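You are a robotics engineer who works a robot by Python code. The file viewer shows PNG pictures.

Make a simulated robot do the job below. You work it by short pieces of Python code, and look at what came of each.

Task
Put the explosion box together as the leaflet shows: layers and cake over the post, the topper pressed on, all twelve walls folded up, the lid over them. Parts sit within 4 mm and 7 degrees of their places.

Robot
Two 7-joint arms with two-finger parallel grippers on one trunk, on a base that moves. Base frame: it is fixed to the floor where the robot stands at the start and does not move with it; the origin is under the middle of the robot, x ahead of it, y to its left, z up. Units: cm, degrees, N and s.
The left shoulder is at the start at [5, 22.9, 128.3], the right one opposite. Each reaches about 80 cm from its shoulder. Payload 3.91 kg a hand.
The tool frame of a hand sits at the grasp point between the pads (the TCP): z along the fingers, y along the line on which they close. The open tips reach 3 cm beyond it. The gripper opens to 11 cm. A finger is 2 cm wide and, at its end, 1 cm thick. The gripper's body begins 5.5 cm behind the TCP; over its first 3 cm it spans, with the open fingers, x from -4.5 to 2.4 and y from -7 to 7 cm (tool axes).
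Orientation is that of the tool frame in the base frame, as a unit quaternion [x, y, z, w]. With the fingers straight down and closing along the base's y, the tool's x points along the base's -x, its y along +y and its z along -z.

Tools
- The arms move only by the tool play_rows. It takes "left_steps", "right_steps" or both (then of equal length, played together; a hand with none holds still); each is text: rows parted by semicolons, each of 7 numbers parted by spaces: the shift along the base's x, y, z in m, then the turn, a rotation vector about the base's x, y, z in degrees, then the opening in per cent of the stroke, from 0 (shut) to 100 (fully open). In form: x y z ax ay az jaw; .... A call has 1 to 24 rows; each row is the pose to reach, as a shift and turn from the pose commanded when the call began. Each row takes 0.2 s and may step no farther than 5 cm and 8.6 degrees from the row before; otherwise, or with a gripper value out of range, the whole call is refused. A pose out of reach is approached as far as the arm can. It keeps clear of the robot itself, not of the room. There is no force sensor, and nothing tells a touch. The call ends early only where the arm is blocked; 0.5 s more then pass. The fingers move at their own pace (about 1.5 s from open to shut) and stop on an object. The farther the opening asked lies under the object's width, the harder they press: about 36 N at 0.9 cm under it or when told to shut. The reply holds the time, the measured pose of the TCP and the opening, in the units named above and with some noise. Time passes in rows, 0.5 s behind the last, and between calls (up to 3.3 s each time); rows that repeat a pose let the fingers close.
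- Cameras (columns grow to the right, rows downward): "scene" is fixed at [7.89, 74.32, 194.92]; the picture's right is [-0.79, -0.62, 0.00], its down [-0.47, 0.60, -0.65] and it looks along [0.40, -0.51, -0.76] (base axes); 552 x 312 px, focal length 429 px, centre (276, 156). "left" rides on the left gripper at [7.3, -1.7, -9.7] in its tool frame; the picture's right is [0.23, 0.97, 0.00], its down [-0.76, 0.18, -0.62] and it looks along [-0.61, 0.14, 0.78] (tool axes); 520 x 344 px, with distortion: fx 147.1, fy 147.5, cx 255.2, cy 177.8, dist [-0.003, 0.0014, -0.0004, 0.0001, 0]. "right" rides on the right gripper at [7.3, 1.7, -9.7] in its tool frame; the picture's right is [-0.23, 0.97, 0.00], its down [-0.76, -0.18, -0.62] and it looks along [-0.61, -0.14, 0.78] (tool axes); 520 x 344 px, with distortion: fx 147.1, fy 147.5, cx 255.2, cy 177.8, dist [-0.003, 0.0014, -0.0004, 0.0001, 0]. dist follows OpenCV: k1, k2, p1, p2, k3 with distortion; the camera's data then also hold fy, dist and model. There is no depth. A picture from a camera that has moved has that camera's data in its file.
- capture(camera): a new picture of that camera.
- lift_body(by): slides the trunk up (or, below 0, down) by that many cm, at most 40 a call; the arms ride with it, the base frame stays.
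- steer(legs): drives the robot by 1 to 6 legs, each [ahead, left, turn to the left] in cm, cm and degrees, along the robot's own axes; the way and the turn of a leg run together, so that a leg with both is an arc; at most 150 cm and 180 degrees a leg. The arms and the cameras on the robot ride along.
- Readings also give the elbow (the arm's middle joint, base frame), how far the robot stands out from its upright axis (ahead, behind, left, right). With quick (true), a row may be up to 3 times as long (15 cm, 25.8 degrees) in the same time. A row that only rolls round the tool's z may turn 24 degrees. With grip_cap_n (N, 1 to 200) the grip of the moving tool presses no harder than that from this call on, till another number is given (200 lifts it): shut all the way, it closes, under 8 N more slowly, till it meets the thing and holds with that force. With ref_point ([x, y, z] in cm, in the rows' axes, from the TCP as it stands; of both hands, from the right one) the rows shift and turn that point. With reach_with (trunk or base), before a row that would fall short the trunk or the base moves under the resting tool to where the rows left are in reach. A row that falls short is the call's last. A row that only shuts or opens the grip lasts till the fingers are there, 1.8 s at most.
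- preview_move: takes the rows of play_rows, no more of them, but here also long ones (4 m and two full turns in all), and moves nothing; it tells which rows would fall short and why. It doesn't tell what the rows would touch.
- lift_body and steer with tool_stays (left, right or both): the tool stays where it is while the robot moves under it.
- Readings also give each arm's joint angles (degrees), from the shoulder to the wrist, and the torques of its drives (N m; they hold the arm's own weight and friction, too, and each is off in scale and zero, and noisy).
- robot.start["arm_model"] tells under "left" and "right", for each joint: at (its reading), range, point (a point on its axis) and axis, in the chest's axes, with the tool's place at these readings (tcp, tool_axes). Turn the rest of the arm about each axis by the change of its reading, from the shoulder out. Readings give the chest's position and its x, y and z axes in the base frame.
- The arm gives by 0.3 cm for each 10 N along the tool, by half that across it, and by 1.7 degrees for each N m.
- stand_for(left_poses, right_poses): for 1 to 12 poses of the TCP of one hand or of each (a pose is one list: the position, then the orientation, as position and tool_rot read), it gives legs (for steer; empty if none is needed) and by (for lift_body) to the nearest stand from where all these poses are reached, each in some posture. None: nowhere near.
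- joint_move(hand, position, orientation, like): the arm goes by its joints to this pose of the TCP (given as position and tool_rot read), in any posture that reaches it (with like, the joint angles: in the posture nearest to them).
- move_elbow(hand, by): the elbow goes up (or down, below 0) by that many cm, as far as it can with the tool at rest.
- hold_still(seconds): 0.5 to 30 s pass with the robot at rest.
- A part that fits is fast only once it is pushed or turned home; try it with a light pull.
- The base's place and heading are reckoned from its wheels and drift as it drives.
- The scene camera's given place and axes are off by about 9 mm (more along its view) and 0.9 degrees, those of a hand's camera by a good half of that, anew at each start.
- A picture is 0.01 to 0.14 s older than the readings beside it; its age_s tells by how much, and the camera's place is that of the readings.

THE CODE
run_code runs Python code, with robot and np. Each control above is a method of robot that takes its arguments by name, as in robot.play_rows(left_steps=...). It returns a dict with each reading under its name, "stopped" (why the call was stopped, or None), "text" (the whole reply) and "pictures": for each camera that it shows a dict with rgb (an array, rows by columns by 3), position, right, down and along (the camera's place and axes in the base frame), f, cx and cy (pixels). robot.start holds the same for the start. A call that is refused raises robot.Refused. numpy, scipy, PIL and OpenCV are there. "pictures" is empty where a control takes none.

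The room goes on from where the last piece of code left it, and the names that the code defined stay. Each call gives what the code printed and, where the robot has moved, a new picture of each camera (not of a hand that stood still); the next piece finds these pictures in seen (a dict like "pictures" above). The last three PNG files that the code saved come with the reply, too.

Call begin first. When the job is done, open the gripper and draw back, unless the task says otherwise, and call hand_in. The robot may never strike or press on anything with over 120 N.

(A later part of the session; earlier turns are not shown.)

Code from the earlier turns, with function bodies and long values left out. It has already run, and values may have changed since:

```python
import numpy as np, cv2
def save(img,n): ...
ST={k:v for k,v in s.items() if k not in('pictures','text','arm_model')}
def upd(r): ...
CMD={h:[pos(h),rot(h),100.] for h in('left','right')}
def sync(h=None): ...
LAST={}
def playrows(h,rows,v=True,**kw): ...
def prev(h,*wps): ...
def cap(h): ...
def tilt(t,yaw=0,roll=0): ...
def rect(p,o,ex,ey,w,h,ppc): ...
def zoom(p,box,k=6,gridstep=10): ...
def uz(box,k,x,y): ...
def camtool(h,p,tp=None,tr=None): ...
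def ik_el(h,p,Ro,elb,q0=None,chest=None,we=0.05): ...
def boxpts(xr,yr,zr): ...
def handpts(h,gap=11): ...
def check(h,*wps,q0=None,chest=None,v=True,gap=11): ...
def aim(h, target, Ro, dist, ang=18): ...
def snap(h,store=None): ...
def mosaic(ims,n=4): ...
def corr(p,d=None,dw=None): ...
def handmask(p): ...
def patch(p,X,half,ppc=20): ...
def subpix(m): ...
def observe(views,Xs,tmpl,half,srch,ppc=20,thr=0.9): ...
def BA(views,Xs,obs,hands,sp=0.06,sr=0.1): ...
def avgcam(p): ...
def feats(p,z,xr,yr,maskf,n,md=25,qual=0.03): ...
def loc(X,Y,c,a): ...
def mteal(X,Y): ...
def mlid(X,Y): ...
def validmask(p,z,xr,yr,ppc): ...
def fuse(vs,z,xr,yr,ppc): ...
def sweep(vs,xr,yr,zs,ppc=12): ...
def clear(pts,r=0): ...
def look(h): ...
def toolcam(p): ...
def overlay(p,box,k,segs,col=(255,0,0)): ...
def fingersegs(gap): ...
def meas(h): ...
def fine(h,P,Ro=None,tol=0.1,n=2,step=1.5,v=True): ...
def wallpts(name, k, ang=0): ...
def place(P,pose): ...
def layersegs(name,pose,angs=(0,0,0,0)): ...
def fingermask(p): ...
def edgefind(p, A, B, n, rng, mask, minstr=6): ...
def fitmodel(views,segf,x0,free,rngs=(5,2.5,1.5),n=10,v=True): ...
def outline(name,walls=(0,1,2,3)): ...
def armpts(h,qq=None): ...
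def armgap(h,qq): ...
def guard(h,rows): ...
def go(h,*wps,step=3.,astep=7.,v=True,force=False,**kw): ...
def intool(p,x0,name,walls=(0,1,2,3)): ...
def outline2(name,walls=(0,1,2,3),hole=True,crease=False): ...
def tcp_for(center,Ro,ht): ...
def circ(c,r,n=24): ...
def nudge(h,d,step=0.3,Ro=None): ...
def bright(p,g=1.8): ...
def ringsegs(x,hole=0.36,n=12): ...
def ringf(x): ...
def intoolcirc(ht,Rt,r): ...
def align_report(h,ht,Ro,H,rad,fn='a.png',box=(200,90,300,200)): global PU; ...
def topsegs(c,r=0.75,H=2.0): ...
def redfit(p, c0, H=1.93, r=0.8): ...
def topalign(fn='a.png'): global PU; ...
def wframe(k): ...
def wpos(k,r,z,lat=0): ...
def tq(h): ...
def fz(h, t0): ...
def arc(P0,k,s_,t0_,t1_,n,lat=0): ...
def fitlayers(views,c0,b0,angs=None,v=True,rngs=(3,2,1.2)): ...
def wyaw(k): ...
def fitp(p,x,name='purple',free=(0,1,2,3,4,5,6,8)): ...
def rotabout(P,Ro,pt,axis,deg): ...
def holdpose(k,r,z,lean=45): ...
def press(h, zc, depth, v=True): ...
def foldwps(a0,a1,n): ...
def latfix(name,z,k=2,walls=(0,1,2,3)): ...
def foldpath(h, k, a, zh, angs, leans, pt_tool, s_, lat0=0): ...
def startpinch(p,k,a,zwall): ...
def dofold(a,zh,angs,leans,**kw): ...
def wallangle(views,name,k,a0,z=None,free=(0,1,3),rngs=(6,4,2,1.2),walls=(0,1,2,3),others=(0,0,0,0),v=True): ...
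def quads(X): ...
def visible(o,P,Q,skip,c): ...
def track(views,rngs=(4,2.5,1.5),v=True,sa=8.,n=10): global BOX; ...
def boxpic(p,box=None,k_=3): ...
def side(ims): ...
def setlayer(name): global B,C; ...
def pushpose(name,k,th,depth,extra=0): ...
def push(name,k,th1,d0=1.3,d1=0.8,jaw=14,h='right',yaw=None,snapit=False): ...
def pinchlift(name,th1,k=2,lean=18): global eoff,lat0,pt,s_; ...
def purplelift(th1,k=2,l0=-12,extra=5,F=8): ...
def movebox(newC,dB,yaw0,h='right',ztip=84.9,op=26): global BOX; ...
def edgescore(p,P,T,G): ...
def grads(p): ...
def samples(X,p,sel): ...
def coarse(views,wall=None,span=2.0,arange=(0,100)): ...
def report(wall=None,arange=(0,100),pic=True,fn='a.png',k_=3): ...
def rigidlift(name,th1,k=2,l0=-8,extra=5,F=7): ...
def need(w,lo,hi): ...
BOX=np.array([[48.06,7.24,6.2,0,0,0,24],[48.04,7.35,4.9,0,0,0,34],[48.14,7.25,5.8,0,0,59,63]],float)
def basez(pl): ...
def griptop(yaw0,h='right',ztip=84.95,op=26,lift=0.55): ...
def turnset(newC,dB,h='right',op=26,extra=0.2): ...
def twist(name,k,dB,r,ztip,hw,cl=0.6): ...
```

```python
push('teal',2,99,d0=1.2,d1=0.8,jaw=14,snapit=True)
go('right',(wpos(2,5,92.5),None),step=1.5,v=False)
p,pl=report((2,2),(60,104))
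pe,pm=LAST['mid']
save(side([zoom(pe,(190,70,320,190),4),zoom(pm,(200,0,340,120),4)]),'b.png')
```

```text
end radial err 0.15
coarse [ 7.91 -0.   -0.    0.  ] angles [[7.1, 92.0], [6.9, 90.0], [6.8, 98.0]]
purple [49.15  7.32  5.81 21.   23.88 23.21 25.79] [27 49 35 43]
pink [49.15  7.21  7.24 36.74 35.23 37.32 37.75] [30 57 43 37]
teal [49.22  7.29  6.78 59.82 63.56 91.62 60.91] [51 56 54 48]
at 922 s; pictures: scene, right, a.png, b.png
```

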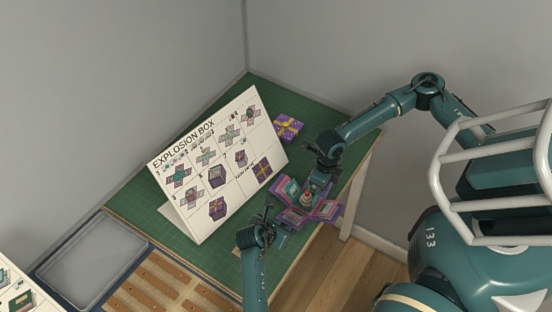

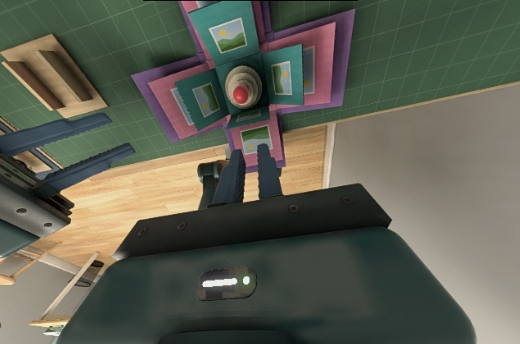

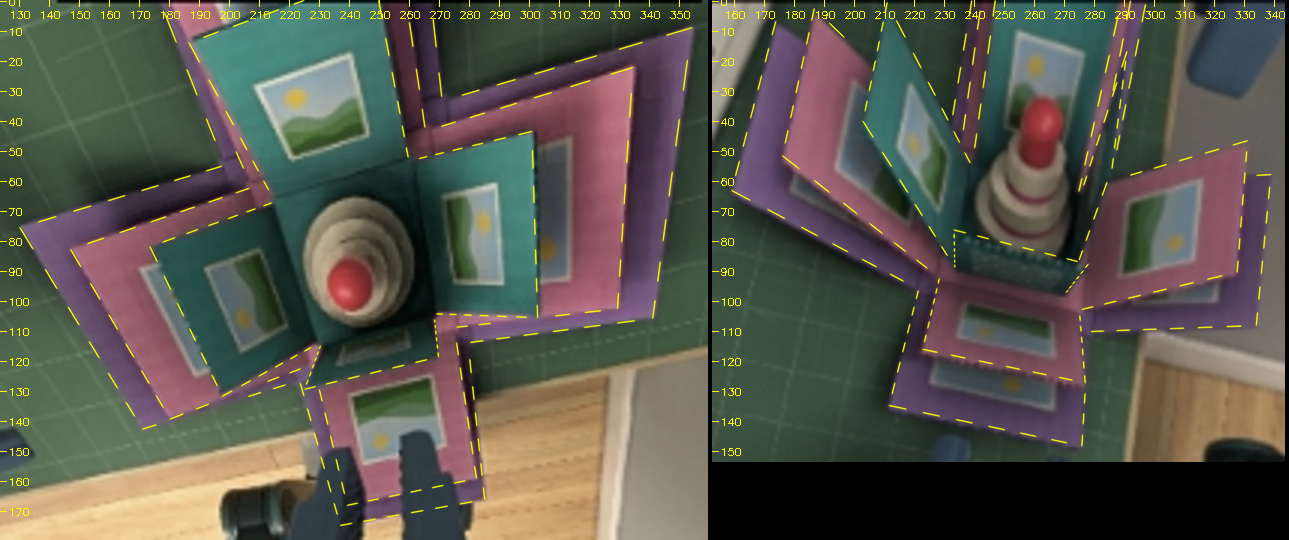

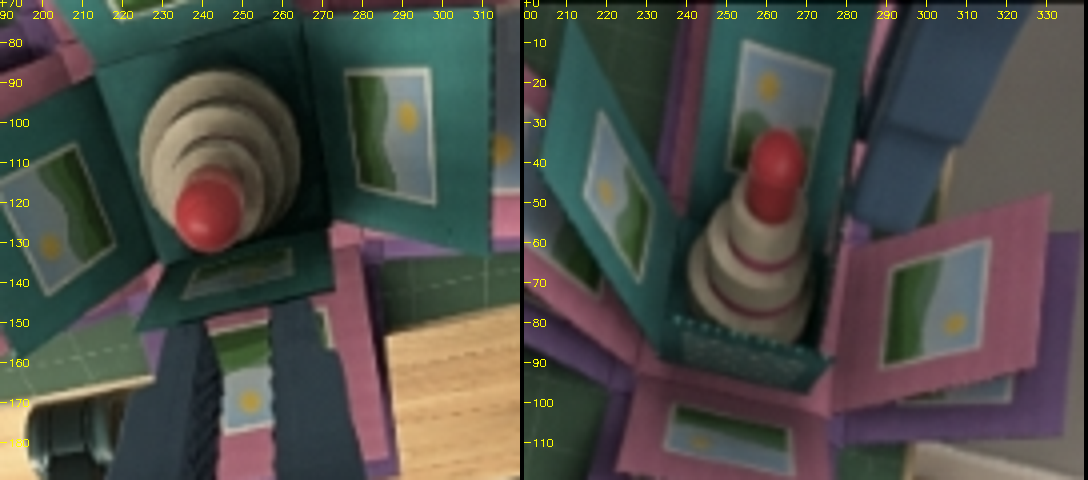

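```python
setlayer('teal');yb=BOX[0,2]
push('teal',3,98.5,d0=1.2,d1=0.8,jaw=14,yaw=yb+90)
go('right',(wpos(3,3,93),None),step=1.5,v=False)
p,pl=report((2,3),(60,104),pic=False)
need((2,3),84,96)
push('teal',1,98.5,d0=1.2,d1=0.8,jaw=14,yaw=yb+90)
go('right',(wpos(3,1,93),None),step=1.5,v=False)
p,pl=report((2,1),(60,104))
```

```text
end radial err -0.02
coarse [ 7.71 -0.   -0.    0.  ] angles [[7.1, 92.0], [7.1, 94.0], [7.0, 72.0]]
purple [49.11  7.41  5.82 21.03 23.84 22.91 25.06] [40 31 42 36]
pink [49.11  7.3   7.33 36.93 35.26 37.26 38.19] [43 30 60 38]
teal [49.19  7.43  6.35 60.15 63.9  92.07 92.01] [45 29 21 43]
end radial err -0.16
coarse [ 7.69 -0.   -0.    0.  ] angles [[6.7, 92.0], [6.7, 94.0], [6.4, 90.0]]
purple [49.13  7.41  5.8  21.02 23.83 23.09 25.1 ] [40 29 45 34]
pink [49.13  7.3   7.28 36.86 35.15 37.41 38.23] [45 31 57 38]
teal [49.2   7.39  6.11 59.81 92.16 92.3  92.24] [49 34 19 41]
at 941 s; pictures: scene, right, a.png
```

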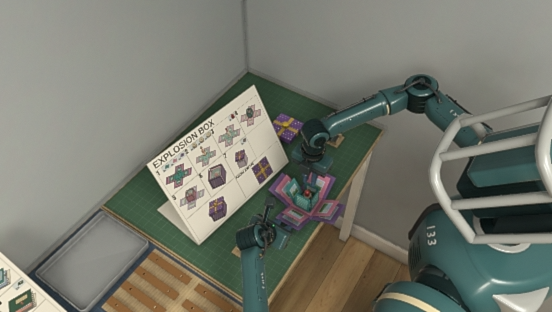

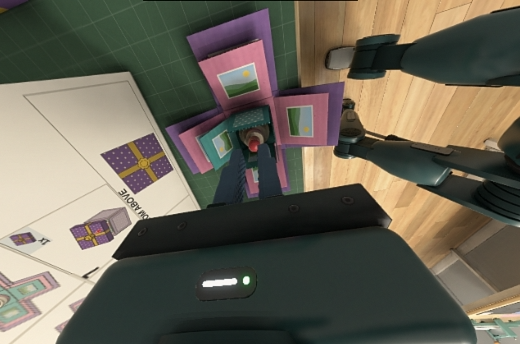

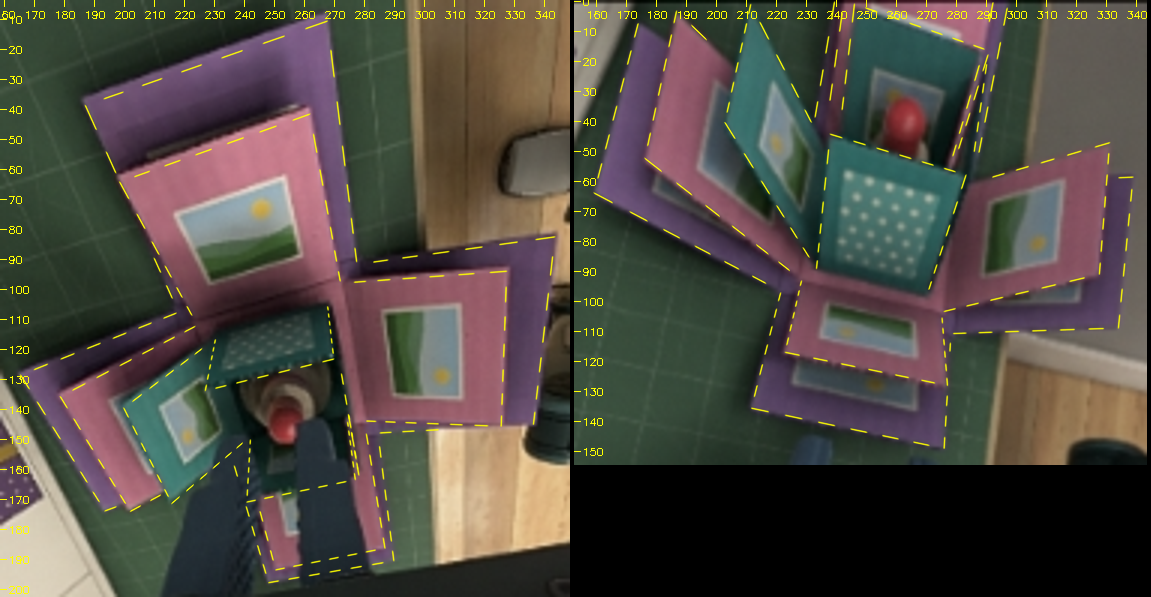

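```python
push('teal',0,98,d0=1.2,d1=0.8,jaw=14,yaw=yb)
go('right',(wpos(0,4,93),None),step=1.5,v=False)
p,pl=report((2,0),(60,104))
```

```text
end radial err 0.08
coarse [ 7.9 -0.  -0.   0. ] angles [[6.3, 92.0], [6.0, 90.0], [6.0, 88.0]]
purple [49.1   7.4   5.9  21.42 23.98 22.99 25.27] [33 54 23 29]
pink [49.12  7.27  7.35 37.04 35.21 37.04 38.18] [40 60 45 33]
teal [49.19  7.26  5.89 91.75 91.48 92.17 93.13] [38 51 34 48]
at 952 s; pictures: scene, right, a.png
```

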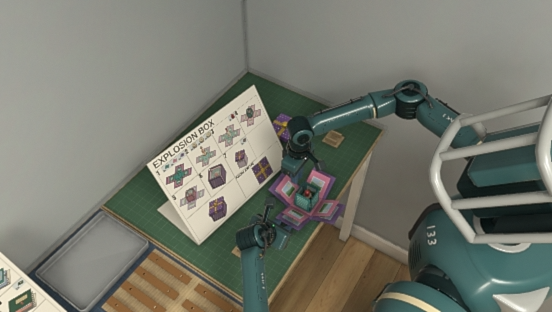

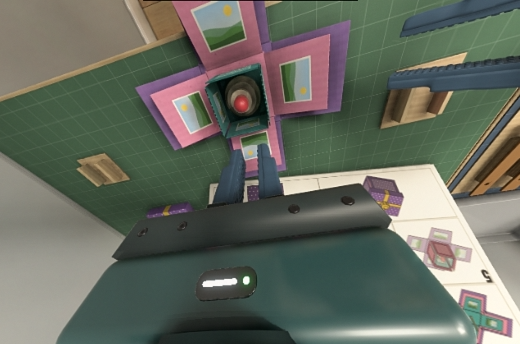

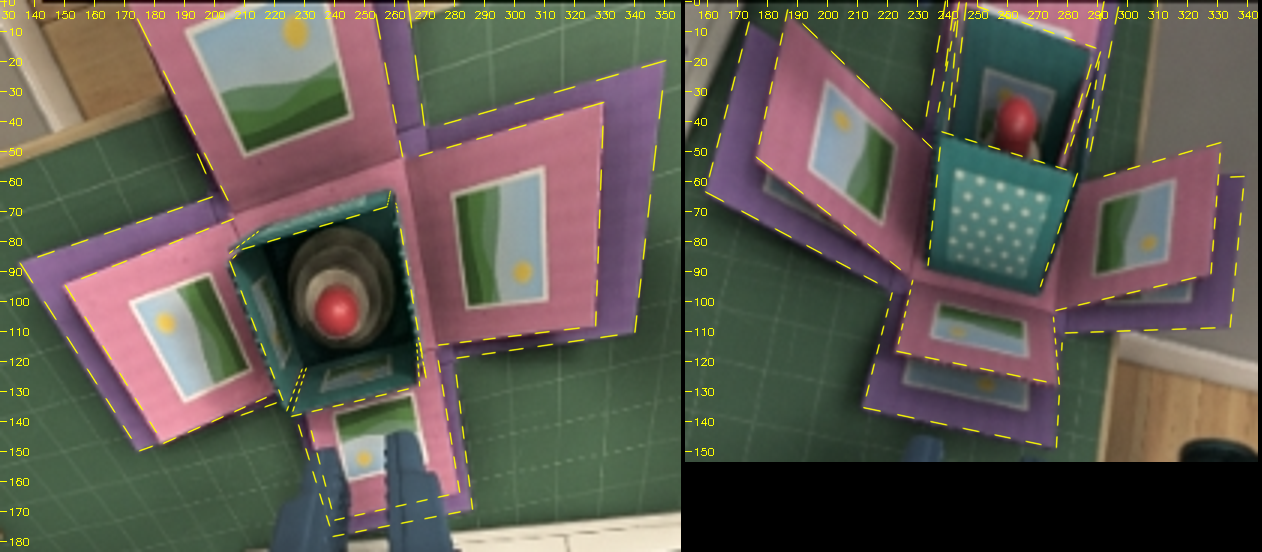

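```python
push('pink',0,97,d0=1.0,d1=0.8,jaw=14,yaw=yb,snapit=True)
go('right',(wpos(0,4,93),None),step=1.5,v=False)
p,pl=report((1,0),(30,104))
pe,pm=LAST['mid']
save(side([zoom(pe,(190,70,320,190),4),zoom(pm,(180,0,320,120),4)]),'b.png')
```

```text
end radial err 0.27
coarse [ 7.74 -0.   -0.    0.  ] angles [[6.8, 88.0], [6.4, 90.0], [6.1, 94.0]]
purple [49.1   7.4   5.79 21.38 24.07 23.08 25.23] [41 55 24 31]
pink [49.08  7.26  7.1  88.84 35.11 37.12 38.38] [39 60 45 34]
teal [49.14  7.24  5.58 92.04 91.41 92.29 93.22] [41 50 29 48]
at 963 s; pictures: scene, a.png, b.png
```

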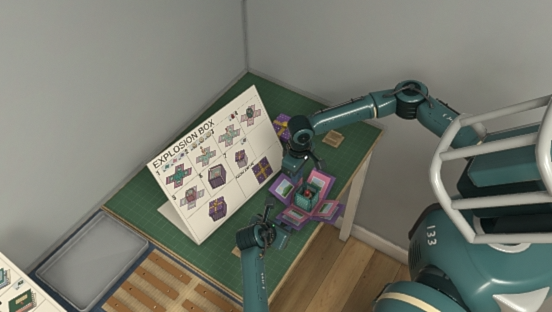

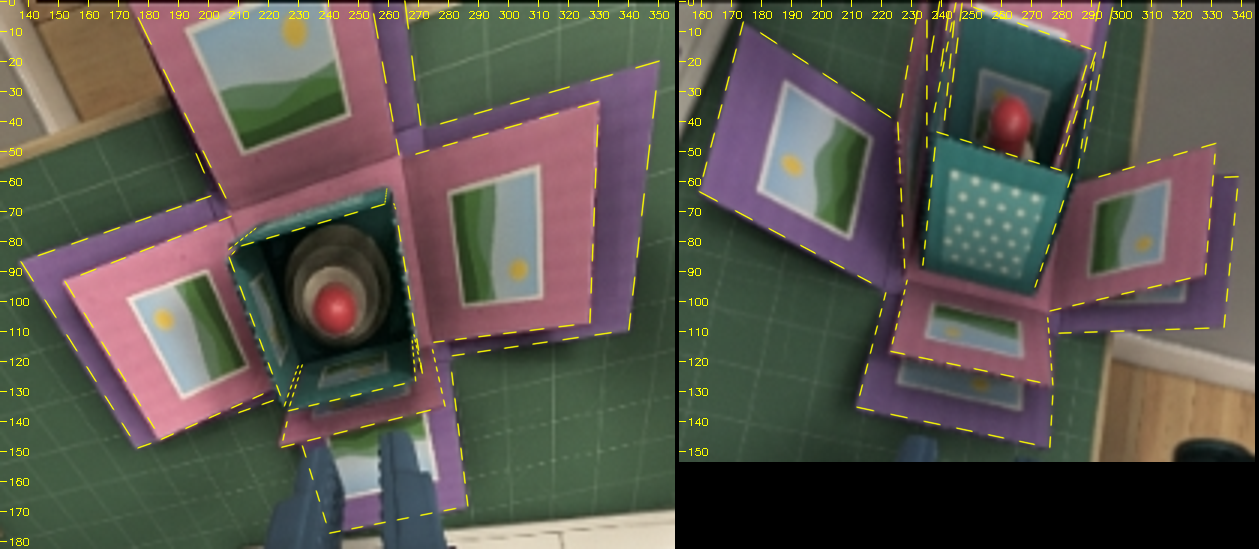

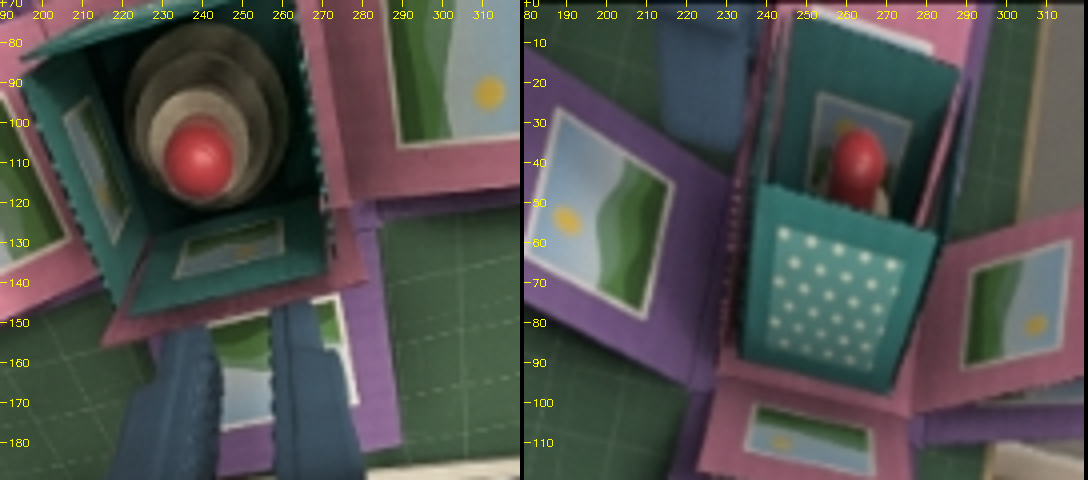

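```python
def push(name,k,th1,d0=1.3,d1=0.8,jaw=14,h='right',yaw=None,snapit=False,zs=92.3,extra=0.45):
    i=setlayer(name);th0=BOX[i,3+k];Ro=tilt(0,wyaw(k) if yaw is None else yaw);er,_=wframe(k)
    Ps=pushpose(name,k,th0,d0,extra);top=np.r_[Ps[:2],zs]
    if CMD[h][0][2]<zs-0.1: go(h,(np.r_[CMD[h][0][:2],zs],None),step=2,v=False)
    go(h,(top,Ro,jaw),astep=8,v=False,grip_cap_n=20)
    if abs(ST[h+'_finger_gap']-jaw*0.11)>0.4: go(h,(None,None,jaw),v=False)
    p=fine(h,Ps+[0,0,d0+0.4],Ro,tol=0.15,n=1,v=False)
    n=max(3,int((th1-th0)/5))
    W=[(Ps,None)]+[(pushpose(name,k,t,d),None) for t,d in zip(np.linspace(th0,th1-1,n+1),np.linspace(d0,d1,n+1))]
    go(h,*W,step=0.6,v=False)
    Pe=pushpose(name,k,th1,d1);es=[]
    for it in range(3):
        pe=meas(h);e=(pe['tp']-Pe)@er;es.append(round(e,2))
        if e<0.06 or it==2: break
        nudge(h,-er*e,step=0.1)
    print('end radial err',es,'dz',round(pe['tp'][2]-Pe[2],2))
    if snapit: LAST['mid']=(pe,meas('left' if h=='right' else 'right'))
    Pb=pushpose(name,k,th1-11,d1,0.15);Pb[2]=CMD[h][0][2]+0.1
    go(h,(Pb,None),step=0.4,v=False)
    go(h,(np.r_[Pb[:2],zs],None),step=1.5,v=False)
    BOX[i,3+k]=th1-6
LOBS=CMD['left'][0].copy()
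go('left',(LOBS+[-0.6,8.5,1.0],None),step=1.5)
push('pink',3,97,d0=1.0,d1=0.8,jaw=14,yaw=yb+90)
go('right',(wpos(3,3,93),None),step=1.5,v=False)
p,pl=report((1,3),(30,104),pic=False)
need((1,3),84,96)
push('pink',1,97,d0=0.95,d1=0.8,jaw=14,yaw=yb+90)
go('right',(wpos(1,4,93),None),step=1.5,v=False)
p,pl=report((1,1),(30,104))
```

```text
left p [46.33 31.96 89.96] err [ 0.05 -0.21  0.14] rerr [ 0.19 -0.07 -0.06] gap 2.45 q [ 43.5  48.  -52.9  94.9 -82.9  63.2 -56.7] elb [19.71, 61.49, 103.48]
end radial err [np.float64(0.08), np.float64(-0.08)] dz -0.25
coarse [ 7.17 -0.    0.2   0.  ] angles [[5.8, 88.0], [5.6, 90.0], [5.5, 86.0]]
purple [49.12  7.71  5.83 20.94 23.73 23.06 25.06] [35 30 41 32]
pink [49.1   7.81  7.46 88.13 35.06 37.18 89.87] [ 9 31 60 29]
teal [49.01  7.69  2.93 92.04 91.29 93.46 92.87] [ 0 24  1  6]
end radial err [np.float64(0.1), np.float64(-0.01)] dz -0.03
coarse [ 6.79 -0.   -0.2   0.  ] angles [[7.0, 86.0], [6.9, 84.0], [6.6, 88.0]]
purple [49.1   7.47  5.89 21.4  23.94 23.43 24.49] [40 39 50 10]
pink [49.08  7.37  7.26 88.86 85.51 37.51 90.49] [22 48 57 25]
teal [48.94  7.47  4.2  90.73 93.79 93.7  92.25] [20 16 23 27]
at 991 s; pictures: scene, right, left, a.png
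```

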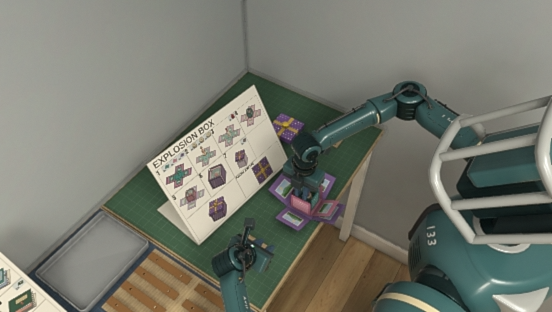

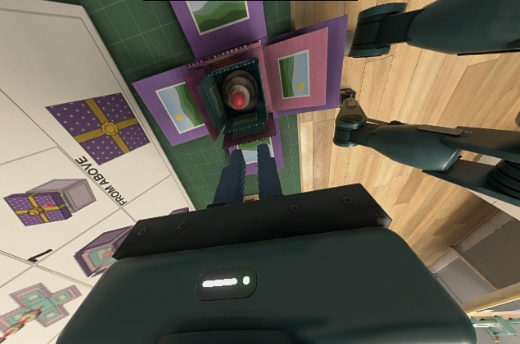

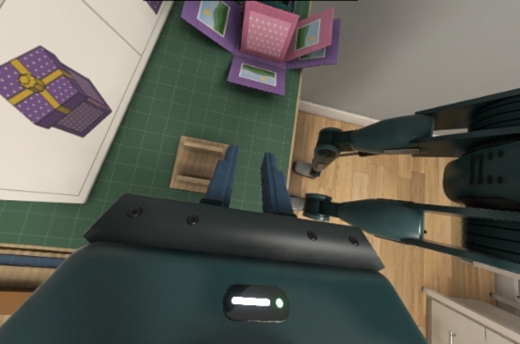

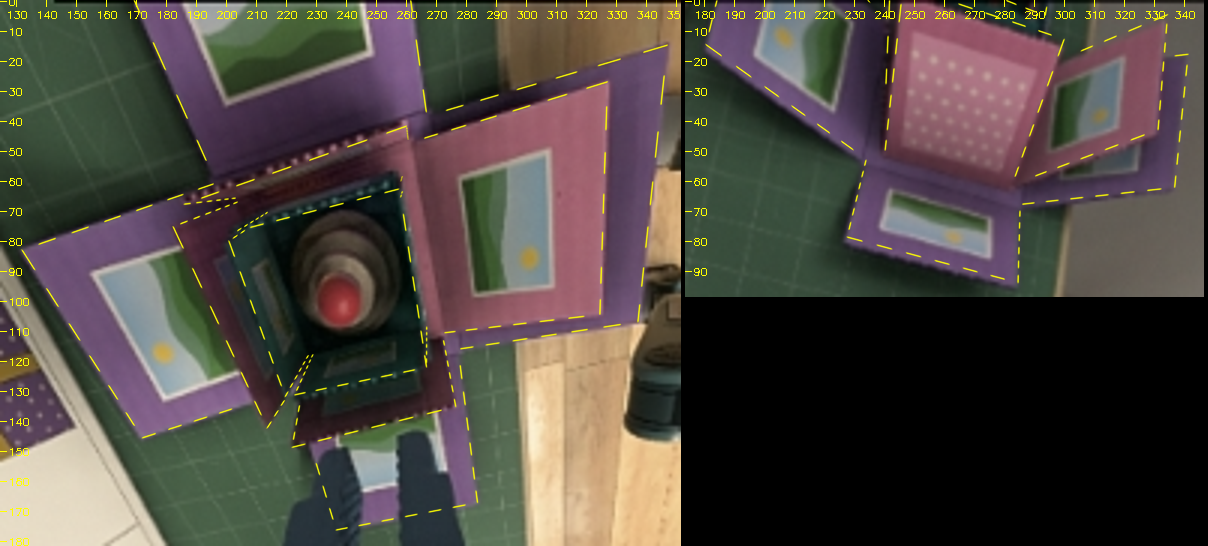

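```python
go('left',([46.3,29.5,91],tilt(-64,96)),step=1.5)
go('right',(wpos(2,4,93),tilt(0,yb+180)),step=1.5,v=False)
BOX[0,:3]=[49.1,7.4,5.85];BOX[1,:3]=[49.08,7.28,7.2];BOX[2,:3]=[49.14,7.26,5.6];BOX[2,3:]=92
p,pl=report()
save(pl['rgb'],'b.png')
```

```text
left p [46.25 29.31 91.15] err [-0.05 -0.19  0.15] rerr [ 0.3  -0.18 -0.04] gap 2.45 q [ 34.9  44.8 -45.4  91.9 -67.8  57.3 -70.8] elb [17.7, 60.06, 100.67]
coarse [ 7.35 -0.   -0.    0.  ]
purple [49.21  7.38  5.96 22.07 23.9  23.09 24.84] [39 57 31 32]
pink [49.16  7.23  7.14 88.32 85.62 37.84 90.62] [41 56 39 50]
teal [48.92  7.22  4.36 90.15 91.3  94.32 94.55] [38 20 40 41]
at 996 s; pictures: scene, right, left, a.png, b.png
```

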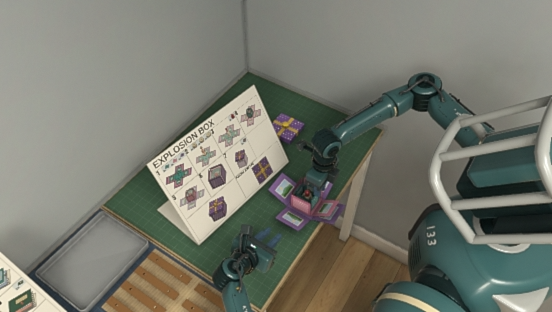

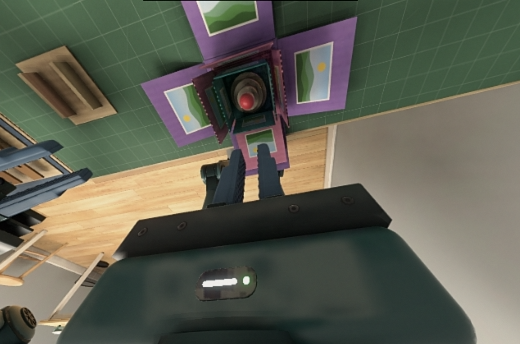

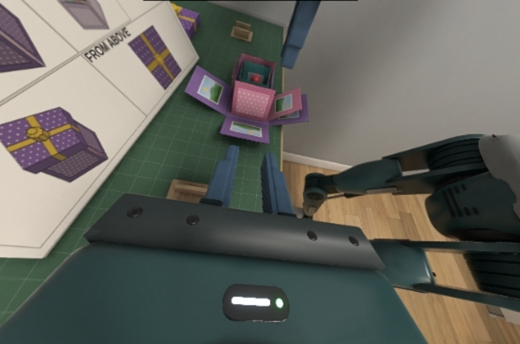

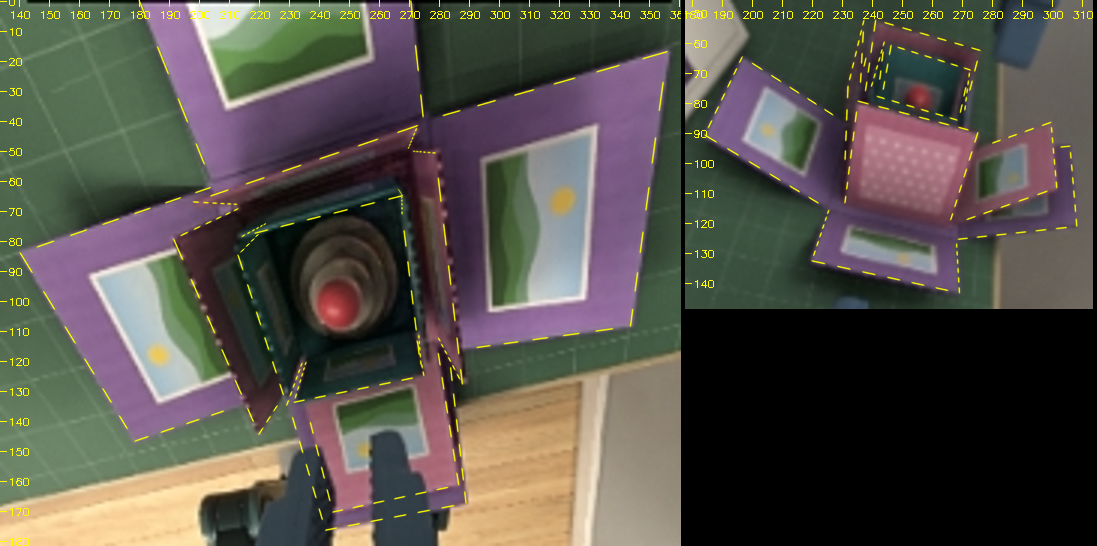

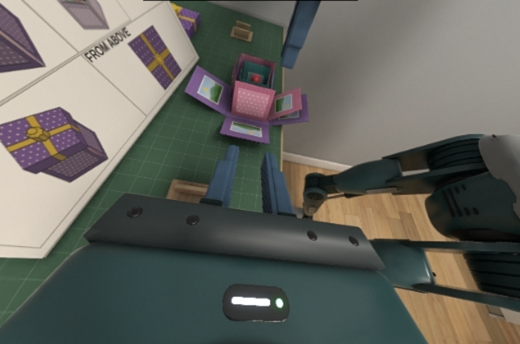

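```python
def fixteal():
    BOX[2,:2]=BOX[1,:2]+[0.05,0];BOX[2,2]=BOX[0,2];BOX[2,3:]=92
fixteal()
push('pink',2,97.5,d0=1.0,d1=0.8,jaw=14,yaw=yb+180)
go('right',(wpos(2,4,93),None),step=1.5,v=False)
p,pl=report((1,2),(30,104),pic=False);fixteal()
need((1,2),84,96)
push('pink',1,97.5,d0=0.8,d1=0.8,jaw=14,yaw=yb+90,extra=0.5)
go('right',(wpos(1,4,93),None),step=1.5,v=False)
p,pl=report((1,1),(80,100),pic=False);fixteal()
push('pink',0,97.5,d0=0.8,d1=0.8,jaw=14,yaw=yb,extra=0.5)
go('right',(wpos(0,4,93),None),step=1.5,v=False)
p,pl=report((1,0),(80,100))
save(zoom(bright(p,1.6),(180,40,310,170),7),'b.png')
```

```text
end radial err [np.float64(0.2), np.float64(-0.14)] dz 0.12
coarse [ 7.24 -0.   -0.2   0.  ] angles [[6.2, 92.0], [6.0, 94.0], [5.9, 96.0]]
purple [49.23  7.34  5.87 22.14 23.97 25.18 25.27] [41 57 38 32]
pink [49.26  7.25  6.83 88.16 85.96 92.11 89.79] [39 55 37 44]
teal [49.29  7.33  6.27 92.45 92.24 91.72 92.31] [35 21 36 38]
end radial err [np.float64(0.04)] dz 0.15
coarse [ 6.81 -0.   -0.    0.  ] angles [[7.2, 92.0], [7.1, 90.0], [6.8, 88.0]]
purple [49.21  7.39  5.81 21.95 23.78 24.93 25.4 ] [58 42 59 12]
pink [49.36  7.26  7.87 89.14 90.8  91.31 90.87] [36 54 40 40]
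teal [49.34  7.4   5.8  92.56 92.36 92.32 92.46] [26 29 30 39]
end radial err [np.float64(0.08), np.float64(0.11), np.float64(-0.11)] dz 0.1
coarse [ 7.59 -0.   -0.    0.  ] angles [[6.6, 90.0], [6.6, 92.0], [6.4, 96.0]]
purple [49.19  7.44  5.8  22.12 23.96 25.36 24.68] [41 60 39 28]
pink [49.28  7.29  7.01 90.72 90.72 92.04 90.23] [38 55 38 45]
teal [49.25  7.43  5.32 91.8  93.48 92.97 92.  ] [20 15 28 35]
at 1025 s; pictures: scene, right, a.png, b.png
```

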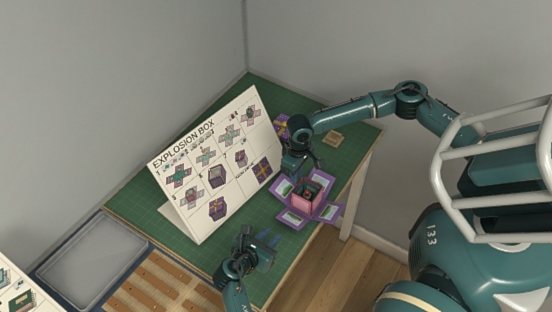

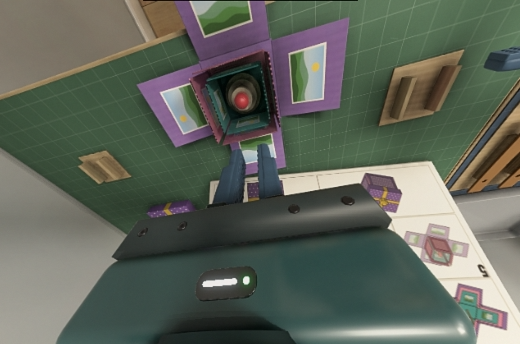

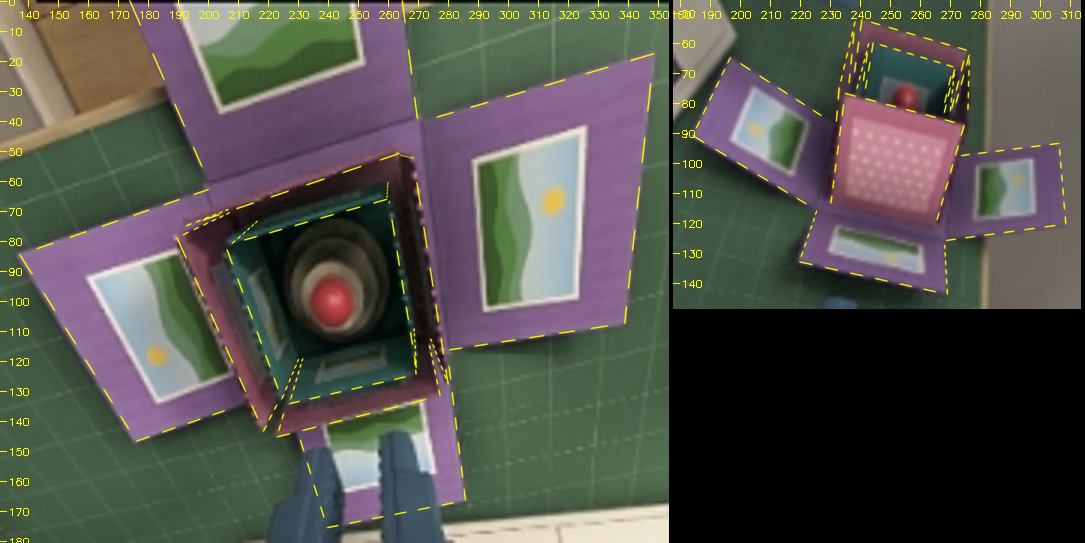

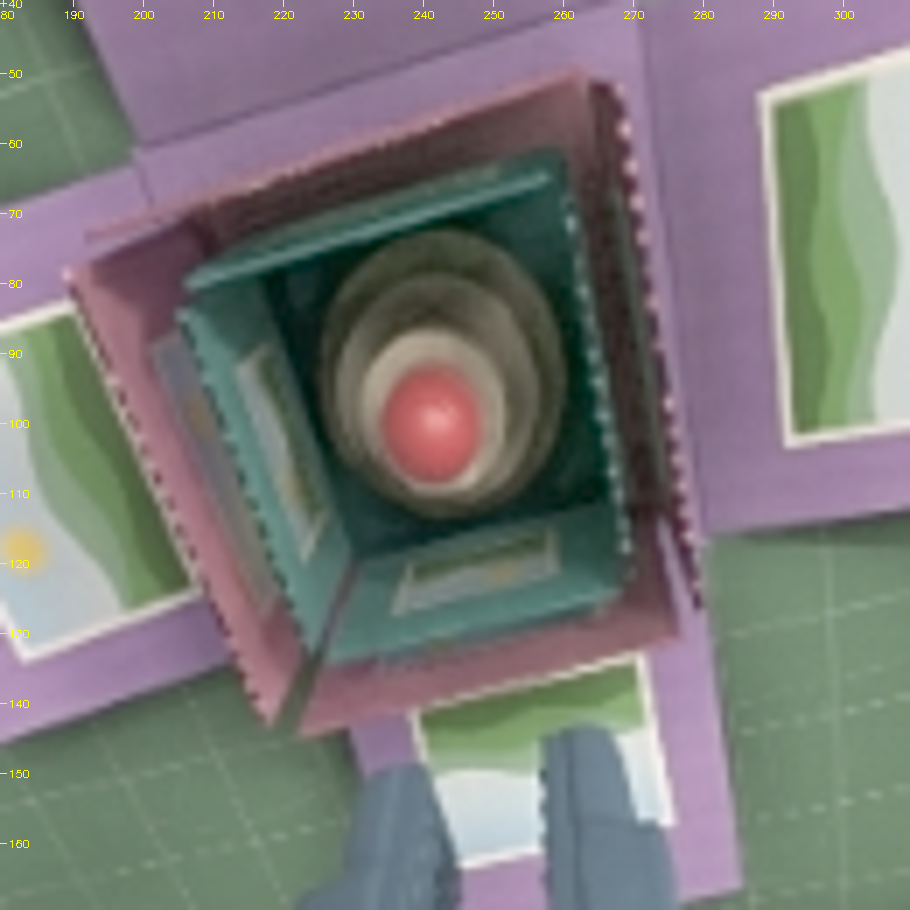

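```python
fixteal()
push('purple',0,58,d0=1.7,d1=0.8,jaw=20,yaw=yb,extra=0.35,zs=92.6)
go('right',(wpos(0,5,93.5),None),step=1.5,v=False)
p,pl=report((0,0),(15,70));fixteal()
```

```text
GUARD right (0, array([ 2. , 37.7, 35.7,  3.5]), array([ 7.9, 32.9, 35.6, 20. ]), 0.33, np.float64(14.3)) (0, array([ 2. , 37.7, 35.7,  3.5]), array([ 7.9, 32.9, 35.6, 20. ]), 0.33, np.float64(14.3))
Traceback (most recent call last):
  File "code154", line 2, in <module>
    push('purple',0,58,d0=1.7,d1=0.8,jaw=20,yaw=yb,extra=0.35,zs=92.6)
    ~~~~^^^^^^^^^^^^^^^^^^^^^^^^^^^^^^^^^^^^^^^^^^^^^^^^^^^^^^^^^^^^^^
  File "code151", line 7, in push
    p=fine(h,Ps+[0,0,d0+0.4],Ro,tol=0.15,n=1,v=False)
  File "code37", line 15, in fine
    go(h,(P,Rt_),v=False)
    ~~^^^^^^^^^^^^^^^^^^^
  File "code46", line 26, in go
    if bad: print('GUARD',h,bad[0],bad[-1]);raise RuntimeError('guard')
                                            ^^^^^^^^^^^^^^^^^^^^^^^^^^^
RuntimeError: guard
at 1028 s; pictures: scene, right
```

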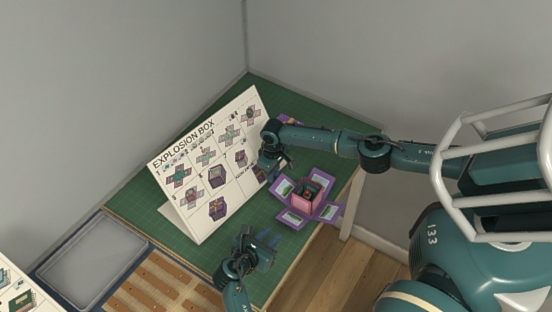

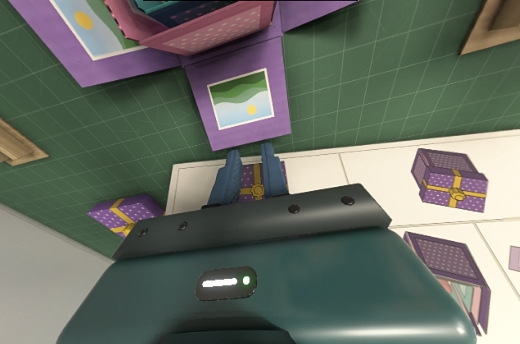

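```python
print(ST['right_joint angles'],ST['right_position'],CMD['right'][0],ST['chest position'],ST['right_elbow'],ST['trunk travel left (down, up)'])
am=robot.start['arm_model']['right']
print([ (j['range']) for j in (am['joints'] if 'joints' in am else am[:7])] if True else '')
p=meas('right');print(p['tp'])
sync_=CMD['right'][0].copy()
setlayer('purple');Ps=pushpose('purple',0,22,1.7,0.35);print(Ps)
prev('right',(Ps,tilt(0,yb)))
```

```text
[77.2, -12.1, -99.4, 3.0, 96.1, -77.0, 10.0] [62.0, 8.52, 86.47] [62.14  8.51 86.54] [-1.01, 16.61, 119.07] [33.22, 2.59, 112.17] [-40.9, 9.4]
Traceback (most recent call last):
  File "code155", line 3, in <module>
    print([ (j['range']) for j in (am['joints'] if 'joints' in am else am[:7])] if True else '')
                                                                       ~~^^^^
KeyError: slice(None, 7, None)
at 1028 s; pictures: none, as the robot has not moved
```

```python
sync('right');CMD['right'][1]=tilt(0,yb)
go('right',([61,8.4,93.5],None),step=1.5,force=True)
go('right',([48,7.8,95],None),step=2)
go('left',([41.5,29.5,91.5],None),step=2)
r=upd(robot.steer(legs=[[6,0,0]]));print(r['stopped'],ST['robot x, y, heading']);sync()
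setlayer('purple')
go('left',([46.3,29.5,91],tilt(-64,96)),step=1.5)
go('right',(wpos(0,5,93.5),tilt(0,yb)),step=1.5)
p,pl=report();fixteal()
```

```text
right p [61.33  8.46 93.62] err [0.33 0.06 0.12] rerr [ 0.13 -0.22 -0.19] gap 2.2 q [ 86.5   3.8 -98.2  36.6  94.7 -82.   27.5] elb [35.33, -6.18, 116.57]
right p [48.33  7.98 95.13] err [0.33 0.18 0.13] rerr [ 0.13 -0.22 -0.19] gap 2.2 q [  91.3   25.7 -100.7   88.8   91.2  -79.7   57.6] elb [33.22, -17.37, 119.05]
left p [41.42 29.2  91.38] err [-0.08 -0.3  -0.12] rerr [ 0.04  0.05 -0.11] gap 2.45 q [ 28.3  51.2 -45.  103.1 -67.8  51.6 -69. ] elb [14.6, 63.16, 101.66]
None [5.25, 16.33, 0.4]
left p [46.29 29.52 90.99] err [-0.01  0.02 -0.01] rerr [-0.03  0.12 -0.15] gap 2.45 q [ 26.3  52.6 -44.7 104.8 -67.5  50.5 -69.7] elb [19.7, 63.37, 101.8]
right p [54.31  7.91 93.48] err [ 0.14 -0.03 -0.02] rerr [ 0.12 -0.11 -0.08] gap 2.2 q [  89.7   25.4 -101.3   88.4   90.   -78.5   57.8] elb [39.34, -17.24, 118.57]
coarse [ 7.42 -0.   -0.2   0.  ]
purple [49.16  7.35  5.76 22.16 24.01 24.86 24.12] [43 60 37 28]
pink [49.24  7.23  6.85 90.69 91.03 91.97 89.09] [39 56 41 43]
teal [49.23  7.2   5.81 91.75 92.3  92.98 93.43] [28 20 39 36]
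at 1034 s; pictures: scene, right, a.png
```

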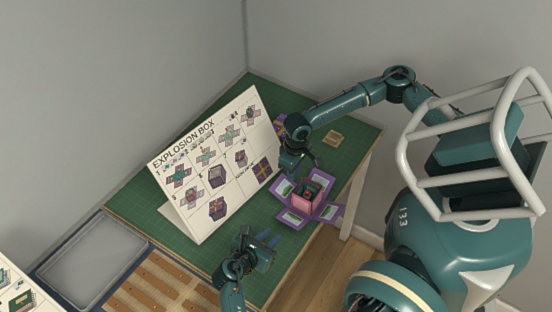

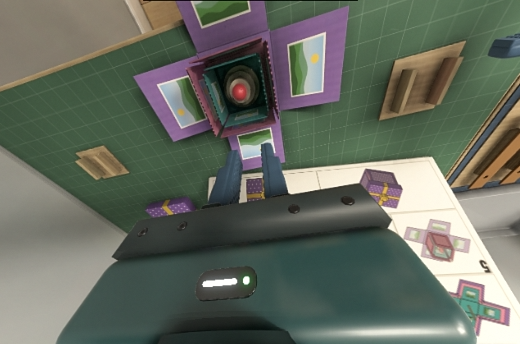

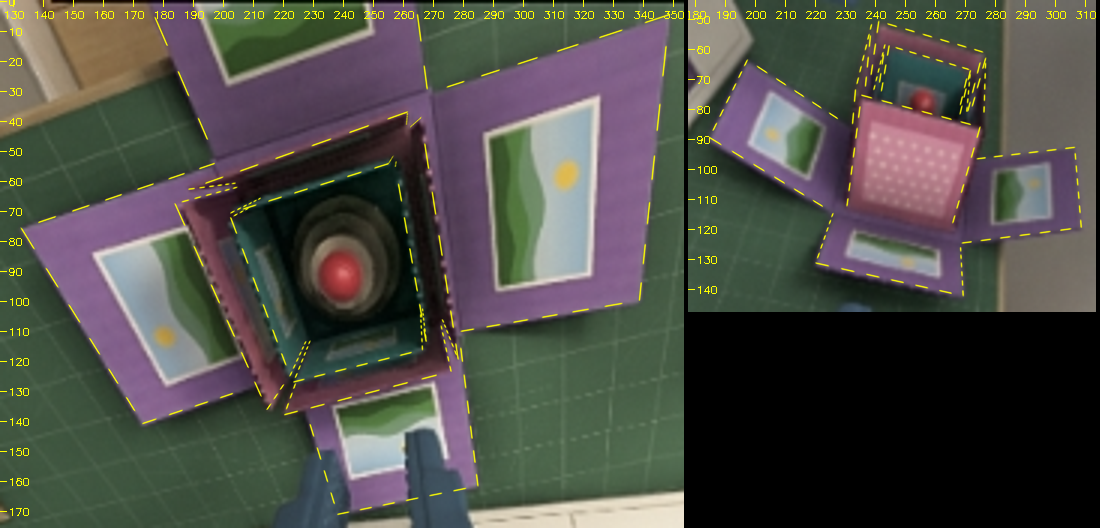

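```python
push('purple',0,58,d0=1.7,d1=0.8,jaw=20,yaw=yb,extra=0.35,zs=92.6)
go('right',(wpos(0,5,93.5),None),step=1.5,v=False)
p,pl=report((0,0),(15,70));fixteal()
```

```text
end radial err [np.float64(-0.07)] dz -0.01
coarse [ 7.38 -0.6  -0.    0.  ] angles [[7.0, 45.0], [7.0, 47.0], [6.9, 43.0]]
purple [48.63  7.35  5.83 46.97 24.06 24.67 24.6 ] [45 60 37 28]
pink [48.72  7.24  6.91 90.72 90.77 91.65 90.42] [39 60 42 40]
teal [48.62  7.27  6.2  90.73 93.03 93.32 92.63] [28 18 42 43]
at 1045 s; pictures: scene, right, a.png
```

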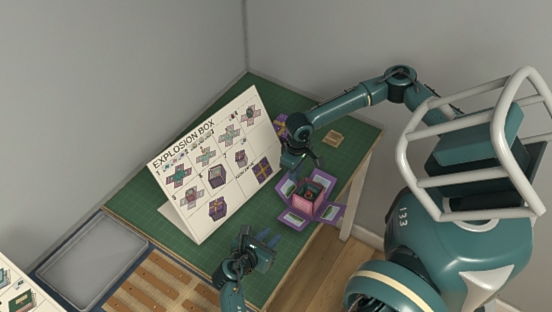

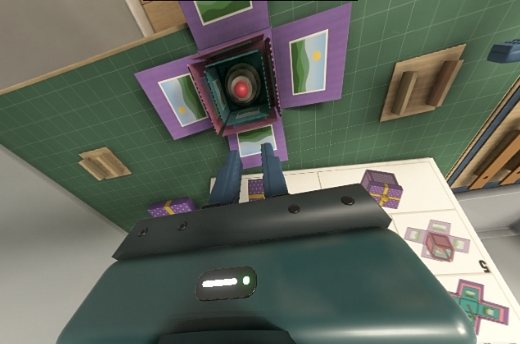

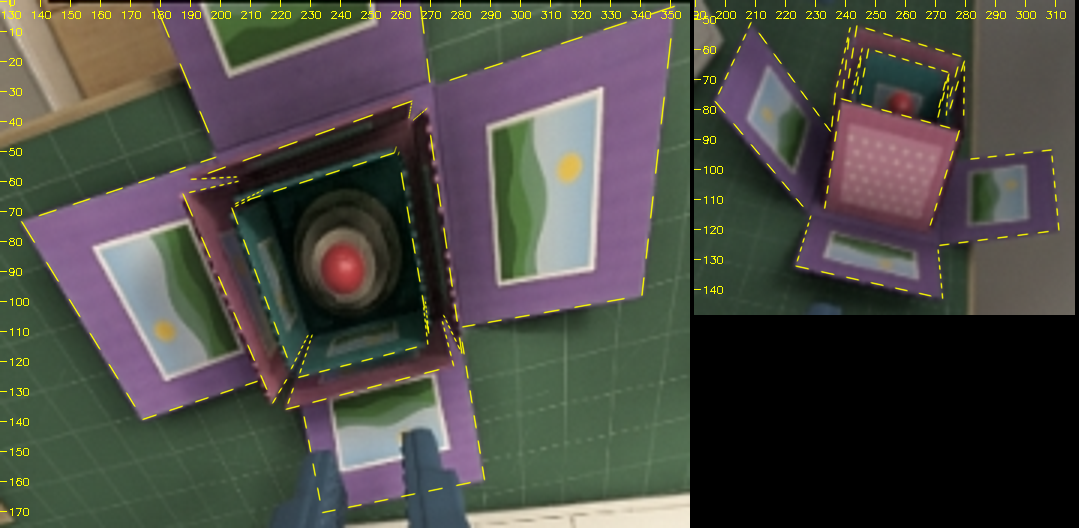

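```python
push('purple',0,97.5,d0=1.3,d1=0.7,jaw=20,yaw=yb,extra=0.4,zs=92.6)
go('right',(wpos(0,5,93.5),None),step=1.5,v=False)
p,pl=report((0,0),(60,100));fixteal()
```

```text
end radial err [np.float64(0.17), np.float64(0.02)] dz 0.01
coarse [ 7.38 -0.   -0.    0.  ] angles [[5.8, 98.0], [5.4, 96.0], [5.4, 92.0]]
purple [48.59  7.42  5.92 97.02 23.87 24.62 24.34] [28 60 37 28]
pink [48.67  7.29  6.95 91.24 90.57 91.54 90.38] [31 59 38 35]
teal [48.59  7.34  6.3  90.85 92.89 93.06 92.62] [23 19 37 37]
at 1057 s; pictures: scene, a.png
```

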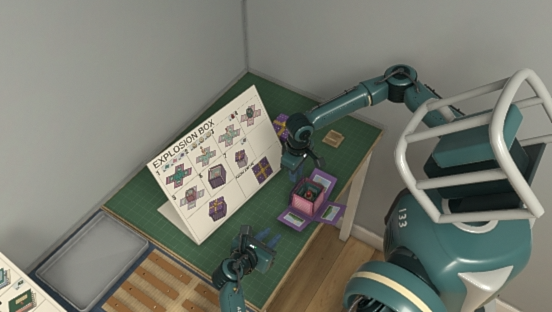

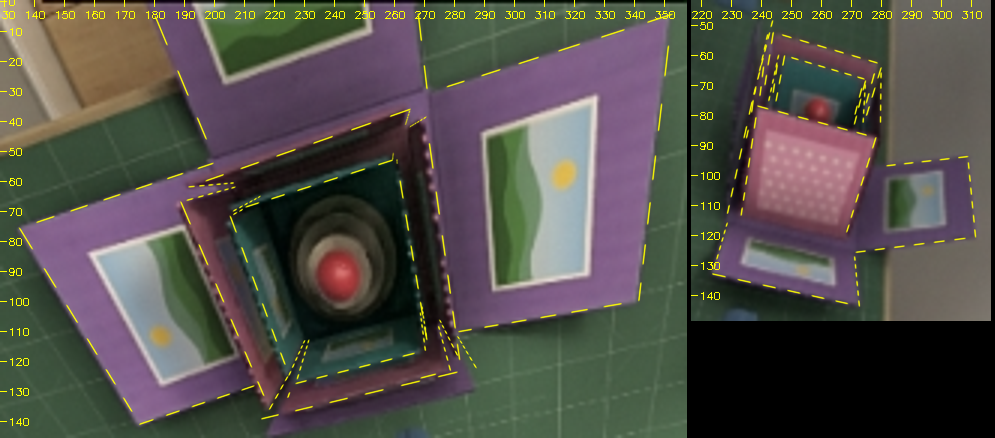

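```python
BOX[0,3]=90.5
track([p,pl],rngs=(2,1.5),sa=3);fixteal()
yb=BOX[0,2]
push('purple',3,58,d0=1.7,d1=0.8,jaw=20,yaw=yb+90,extra=0.35,zs=92.6)
go('right',(wpos(1,4,93.5),None),step=1.5,v=False)
p,pl=report((0,3),(15,70));fixteal()
```

```text
purple [48.59  7.41  5.91 91.16 23.79 24.51 24.14] [42 60 37 28]
pink [48.67  7.28  6.94 91.1  90.54 91.55 90.59] [38 58 39 41]
teal [48.56  7.34  6.31 90.65 92.74 93.29 92.56] [23 24 38 41]
end radial err [np.float64(0.24), np.float64(0.01)] dz -0.08
coarse [ 6.8 -0.   0.2  0. ] angles [[5.7, 47.0], [5.6, 49.0], [5.6, 51.0]]
purple [48.54  7.57  6.02 90.62 24.26 24.94 50.24] [42 37 59 23]
pink [48.68  7.45  8.04 90.94 90.73 90.71 90.22] [34 54 30 42]
teal [48.66  7.43  6.32 95.5  91.1  92.07 93.52] [31 25 32 39]
at 1071 s; pictures: scene, right, a.png
```

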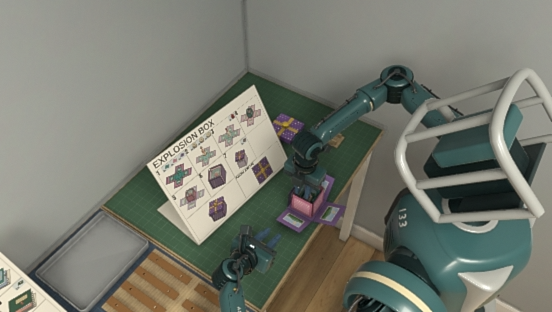

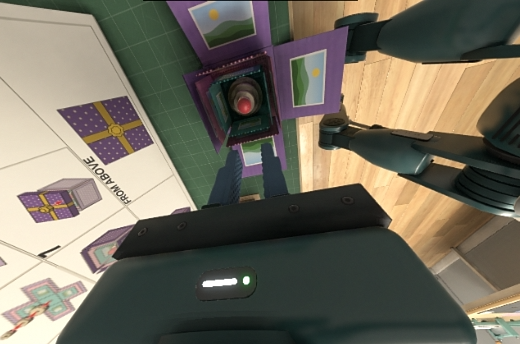

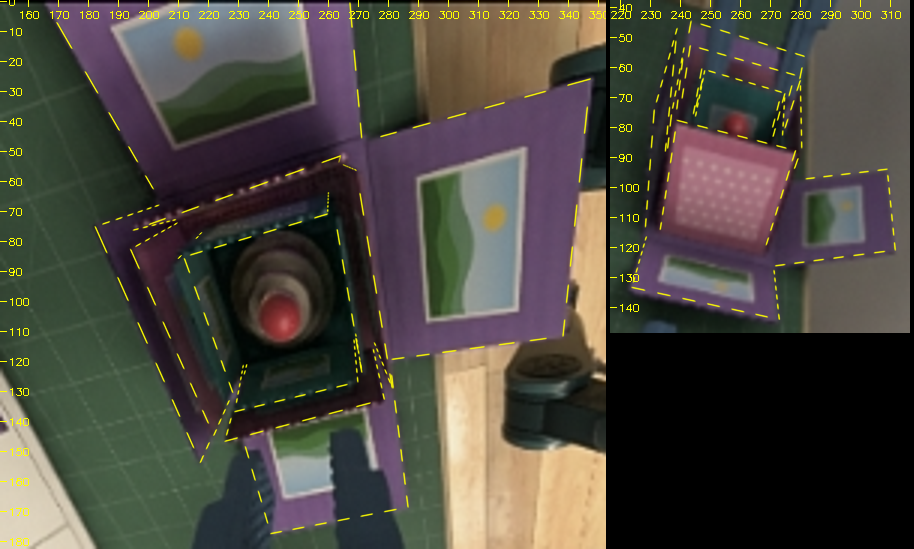

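```python
push('purple',3,97.5,d0=1.3,d1=0.7,jaw=20,yaw=yb+90,extra=0.55,zs=92.6)
go('right',(wpos(1,3,93.5),None),step=1.5,v=False)
BOX[0,6]=91
p,pl=report(None,pic=False);fixteal()
push('purple',1,58,d0=1.7,d1=0.8,jaw=20,yaw=yb+90,extra=0.35,zs=92.6)
go('right',(wpos(1,5,93.5),None),step=1.5,v=False)
p,pl=report((0,1),(15,70));fixteal()
```

```text
end radial err [np.float64(0.29), np.float64(-0.01)] dz 0.03
coarse [ 6.8 -0.   0.2  0. ]
purple [48.56  7.87  5.92 91.07 23.93 24.64 90.78] [41 38 57 28]
pink [48.62  7.69  6.69 89.84 90.07 91.31 91.52] [27 43 20 41]
teal [48.68  7.74  5.88 92.85 91.28 91.79 93.52] [28 29 29 46]
end radial err [np.float64(-0.01)] dz 0.04
coarse [ 6.43 -0.   -0.6   0.  ] angles [[6.2, 41.0], [6.0, 45.0], [5.9, 47.0]]
purple [48.59  7.25  5.91 90.63 42.56 24.28 91.21] [39 38 59 33]
pink [48.68  7.2   6.83 90.61 89.9  91.25 90.22] [39 52 22 43]
teal [48.65  7.23  5.81 91.83 92.25 92.58 92.86] [37 26 40 39]
at 1093 s; pictures: scene, right, a.png
```

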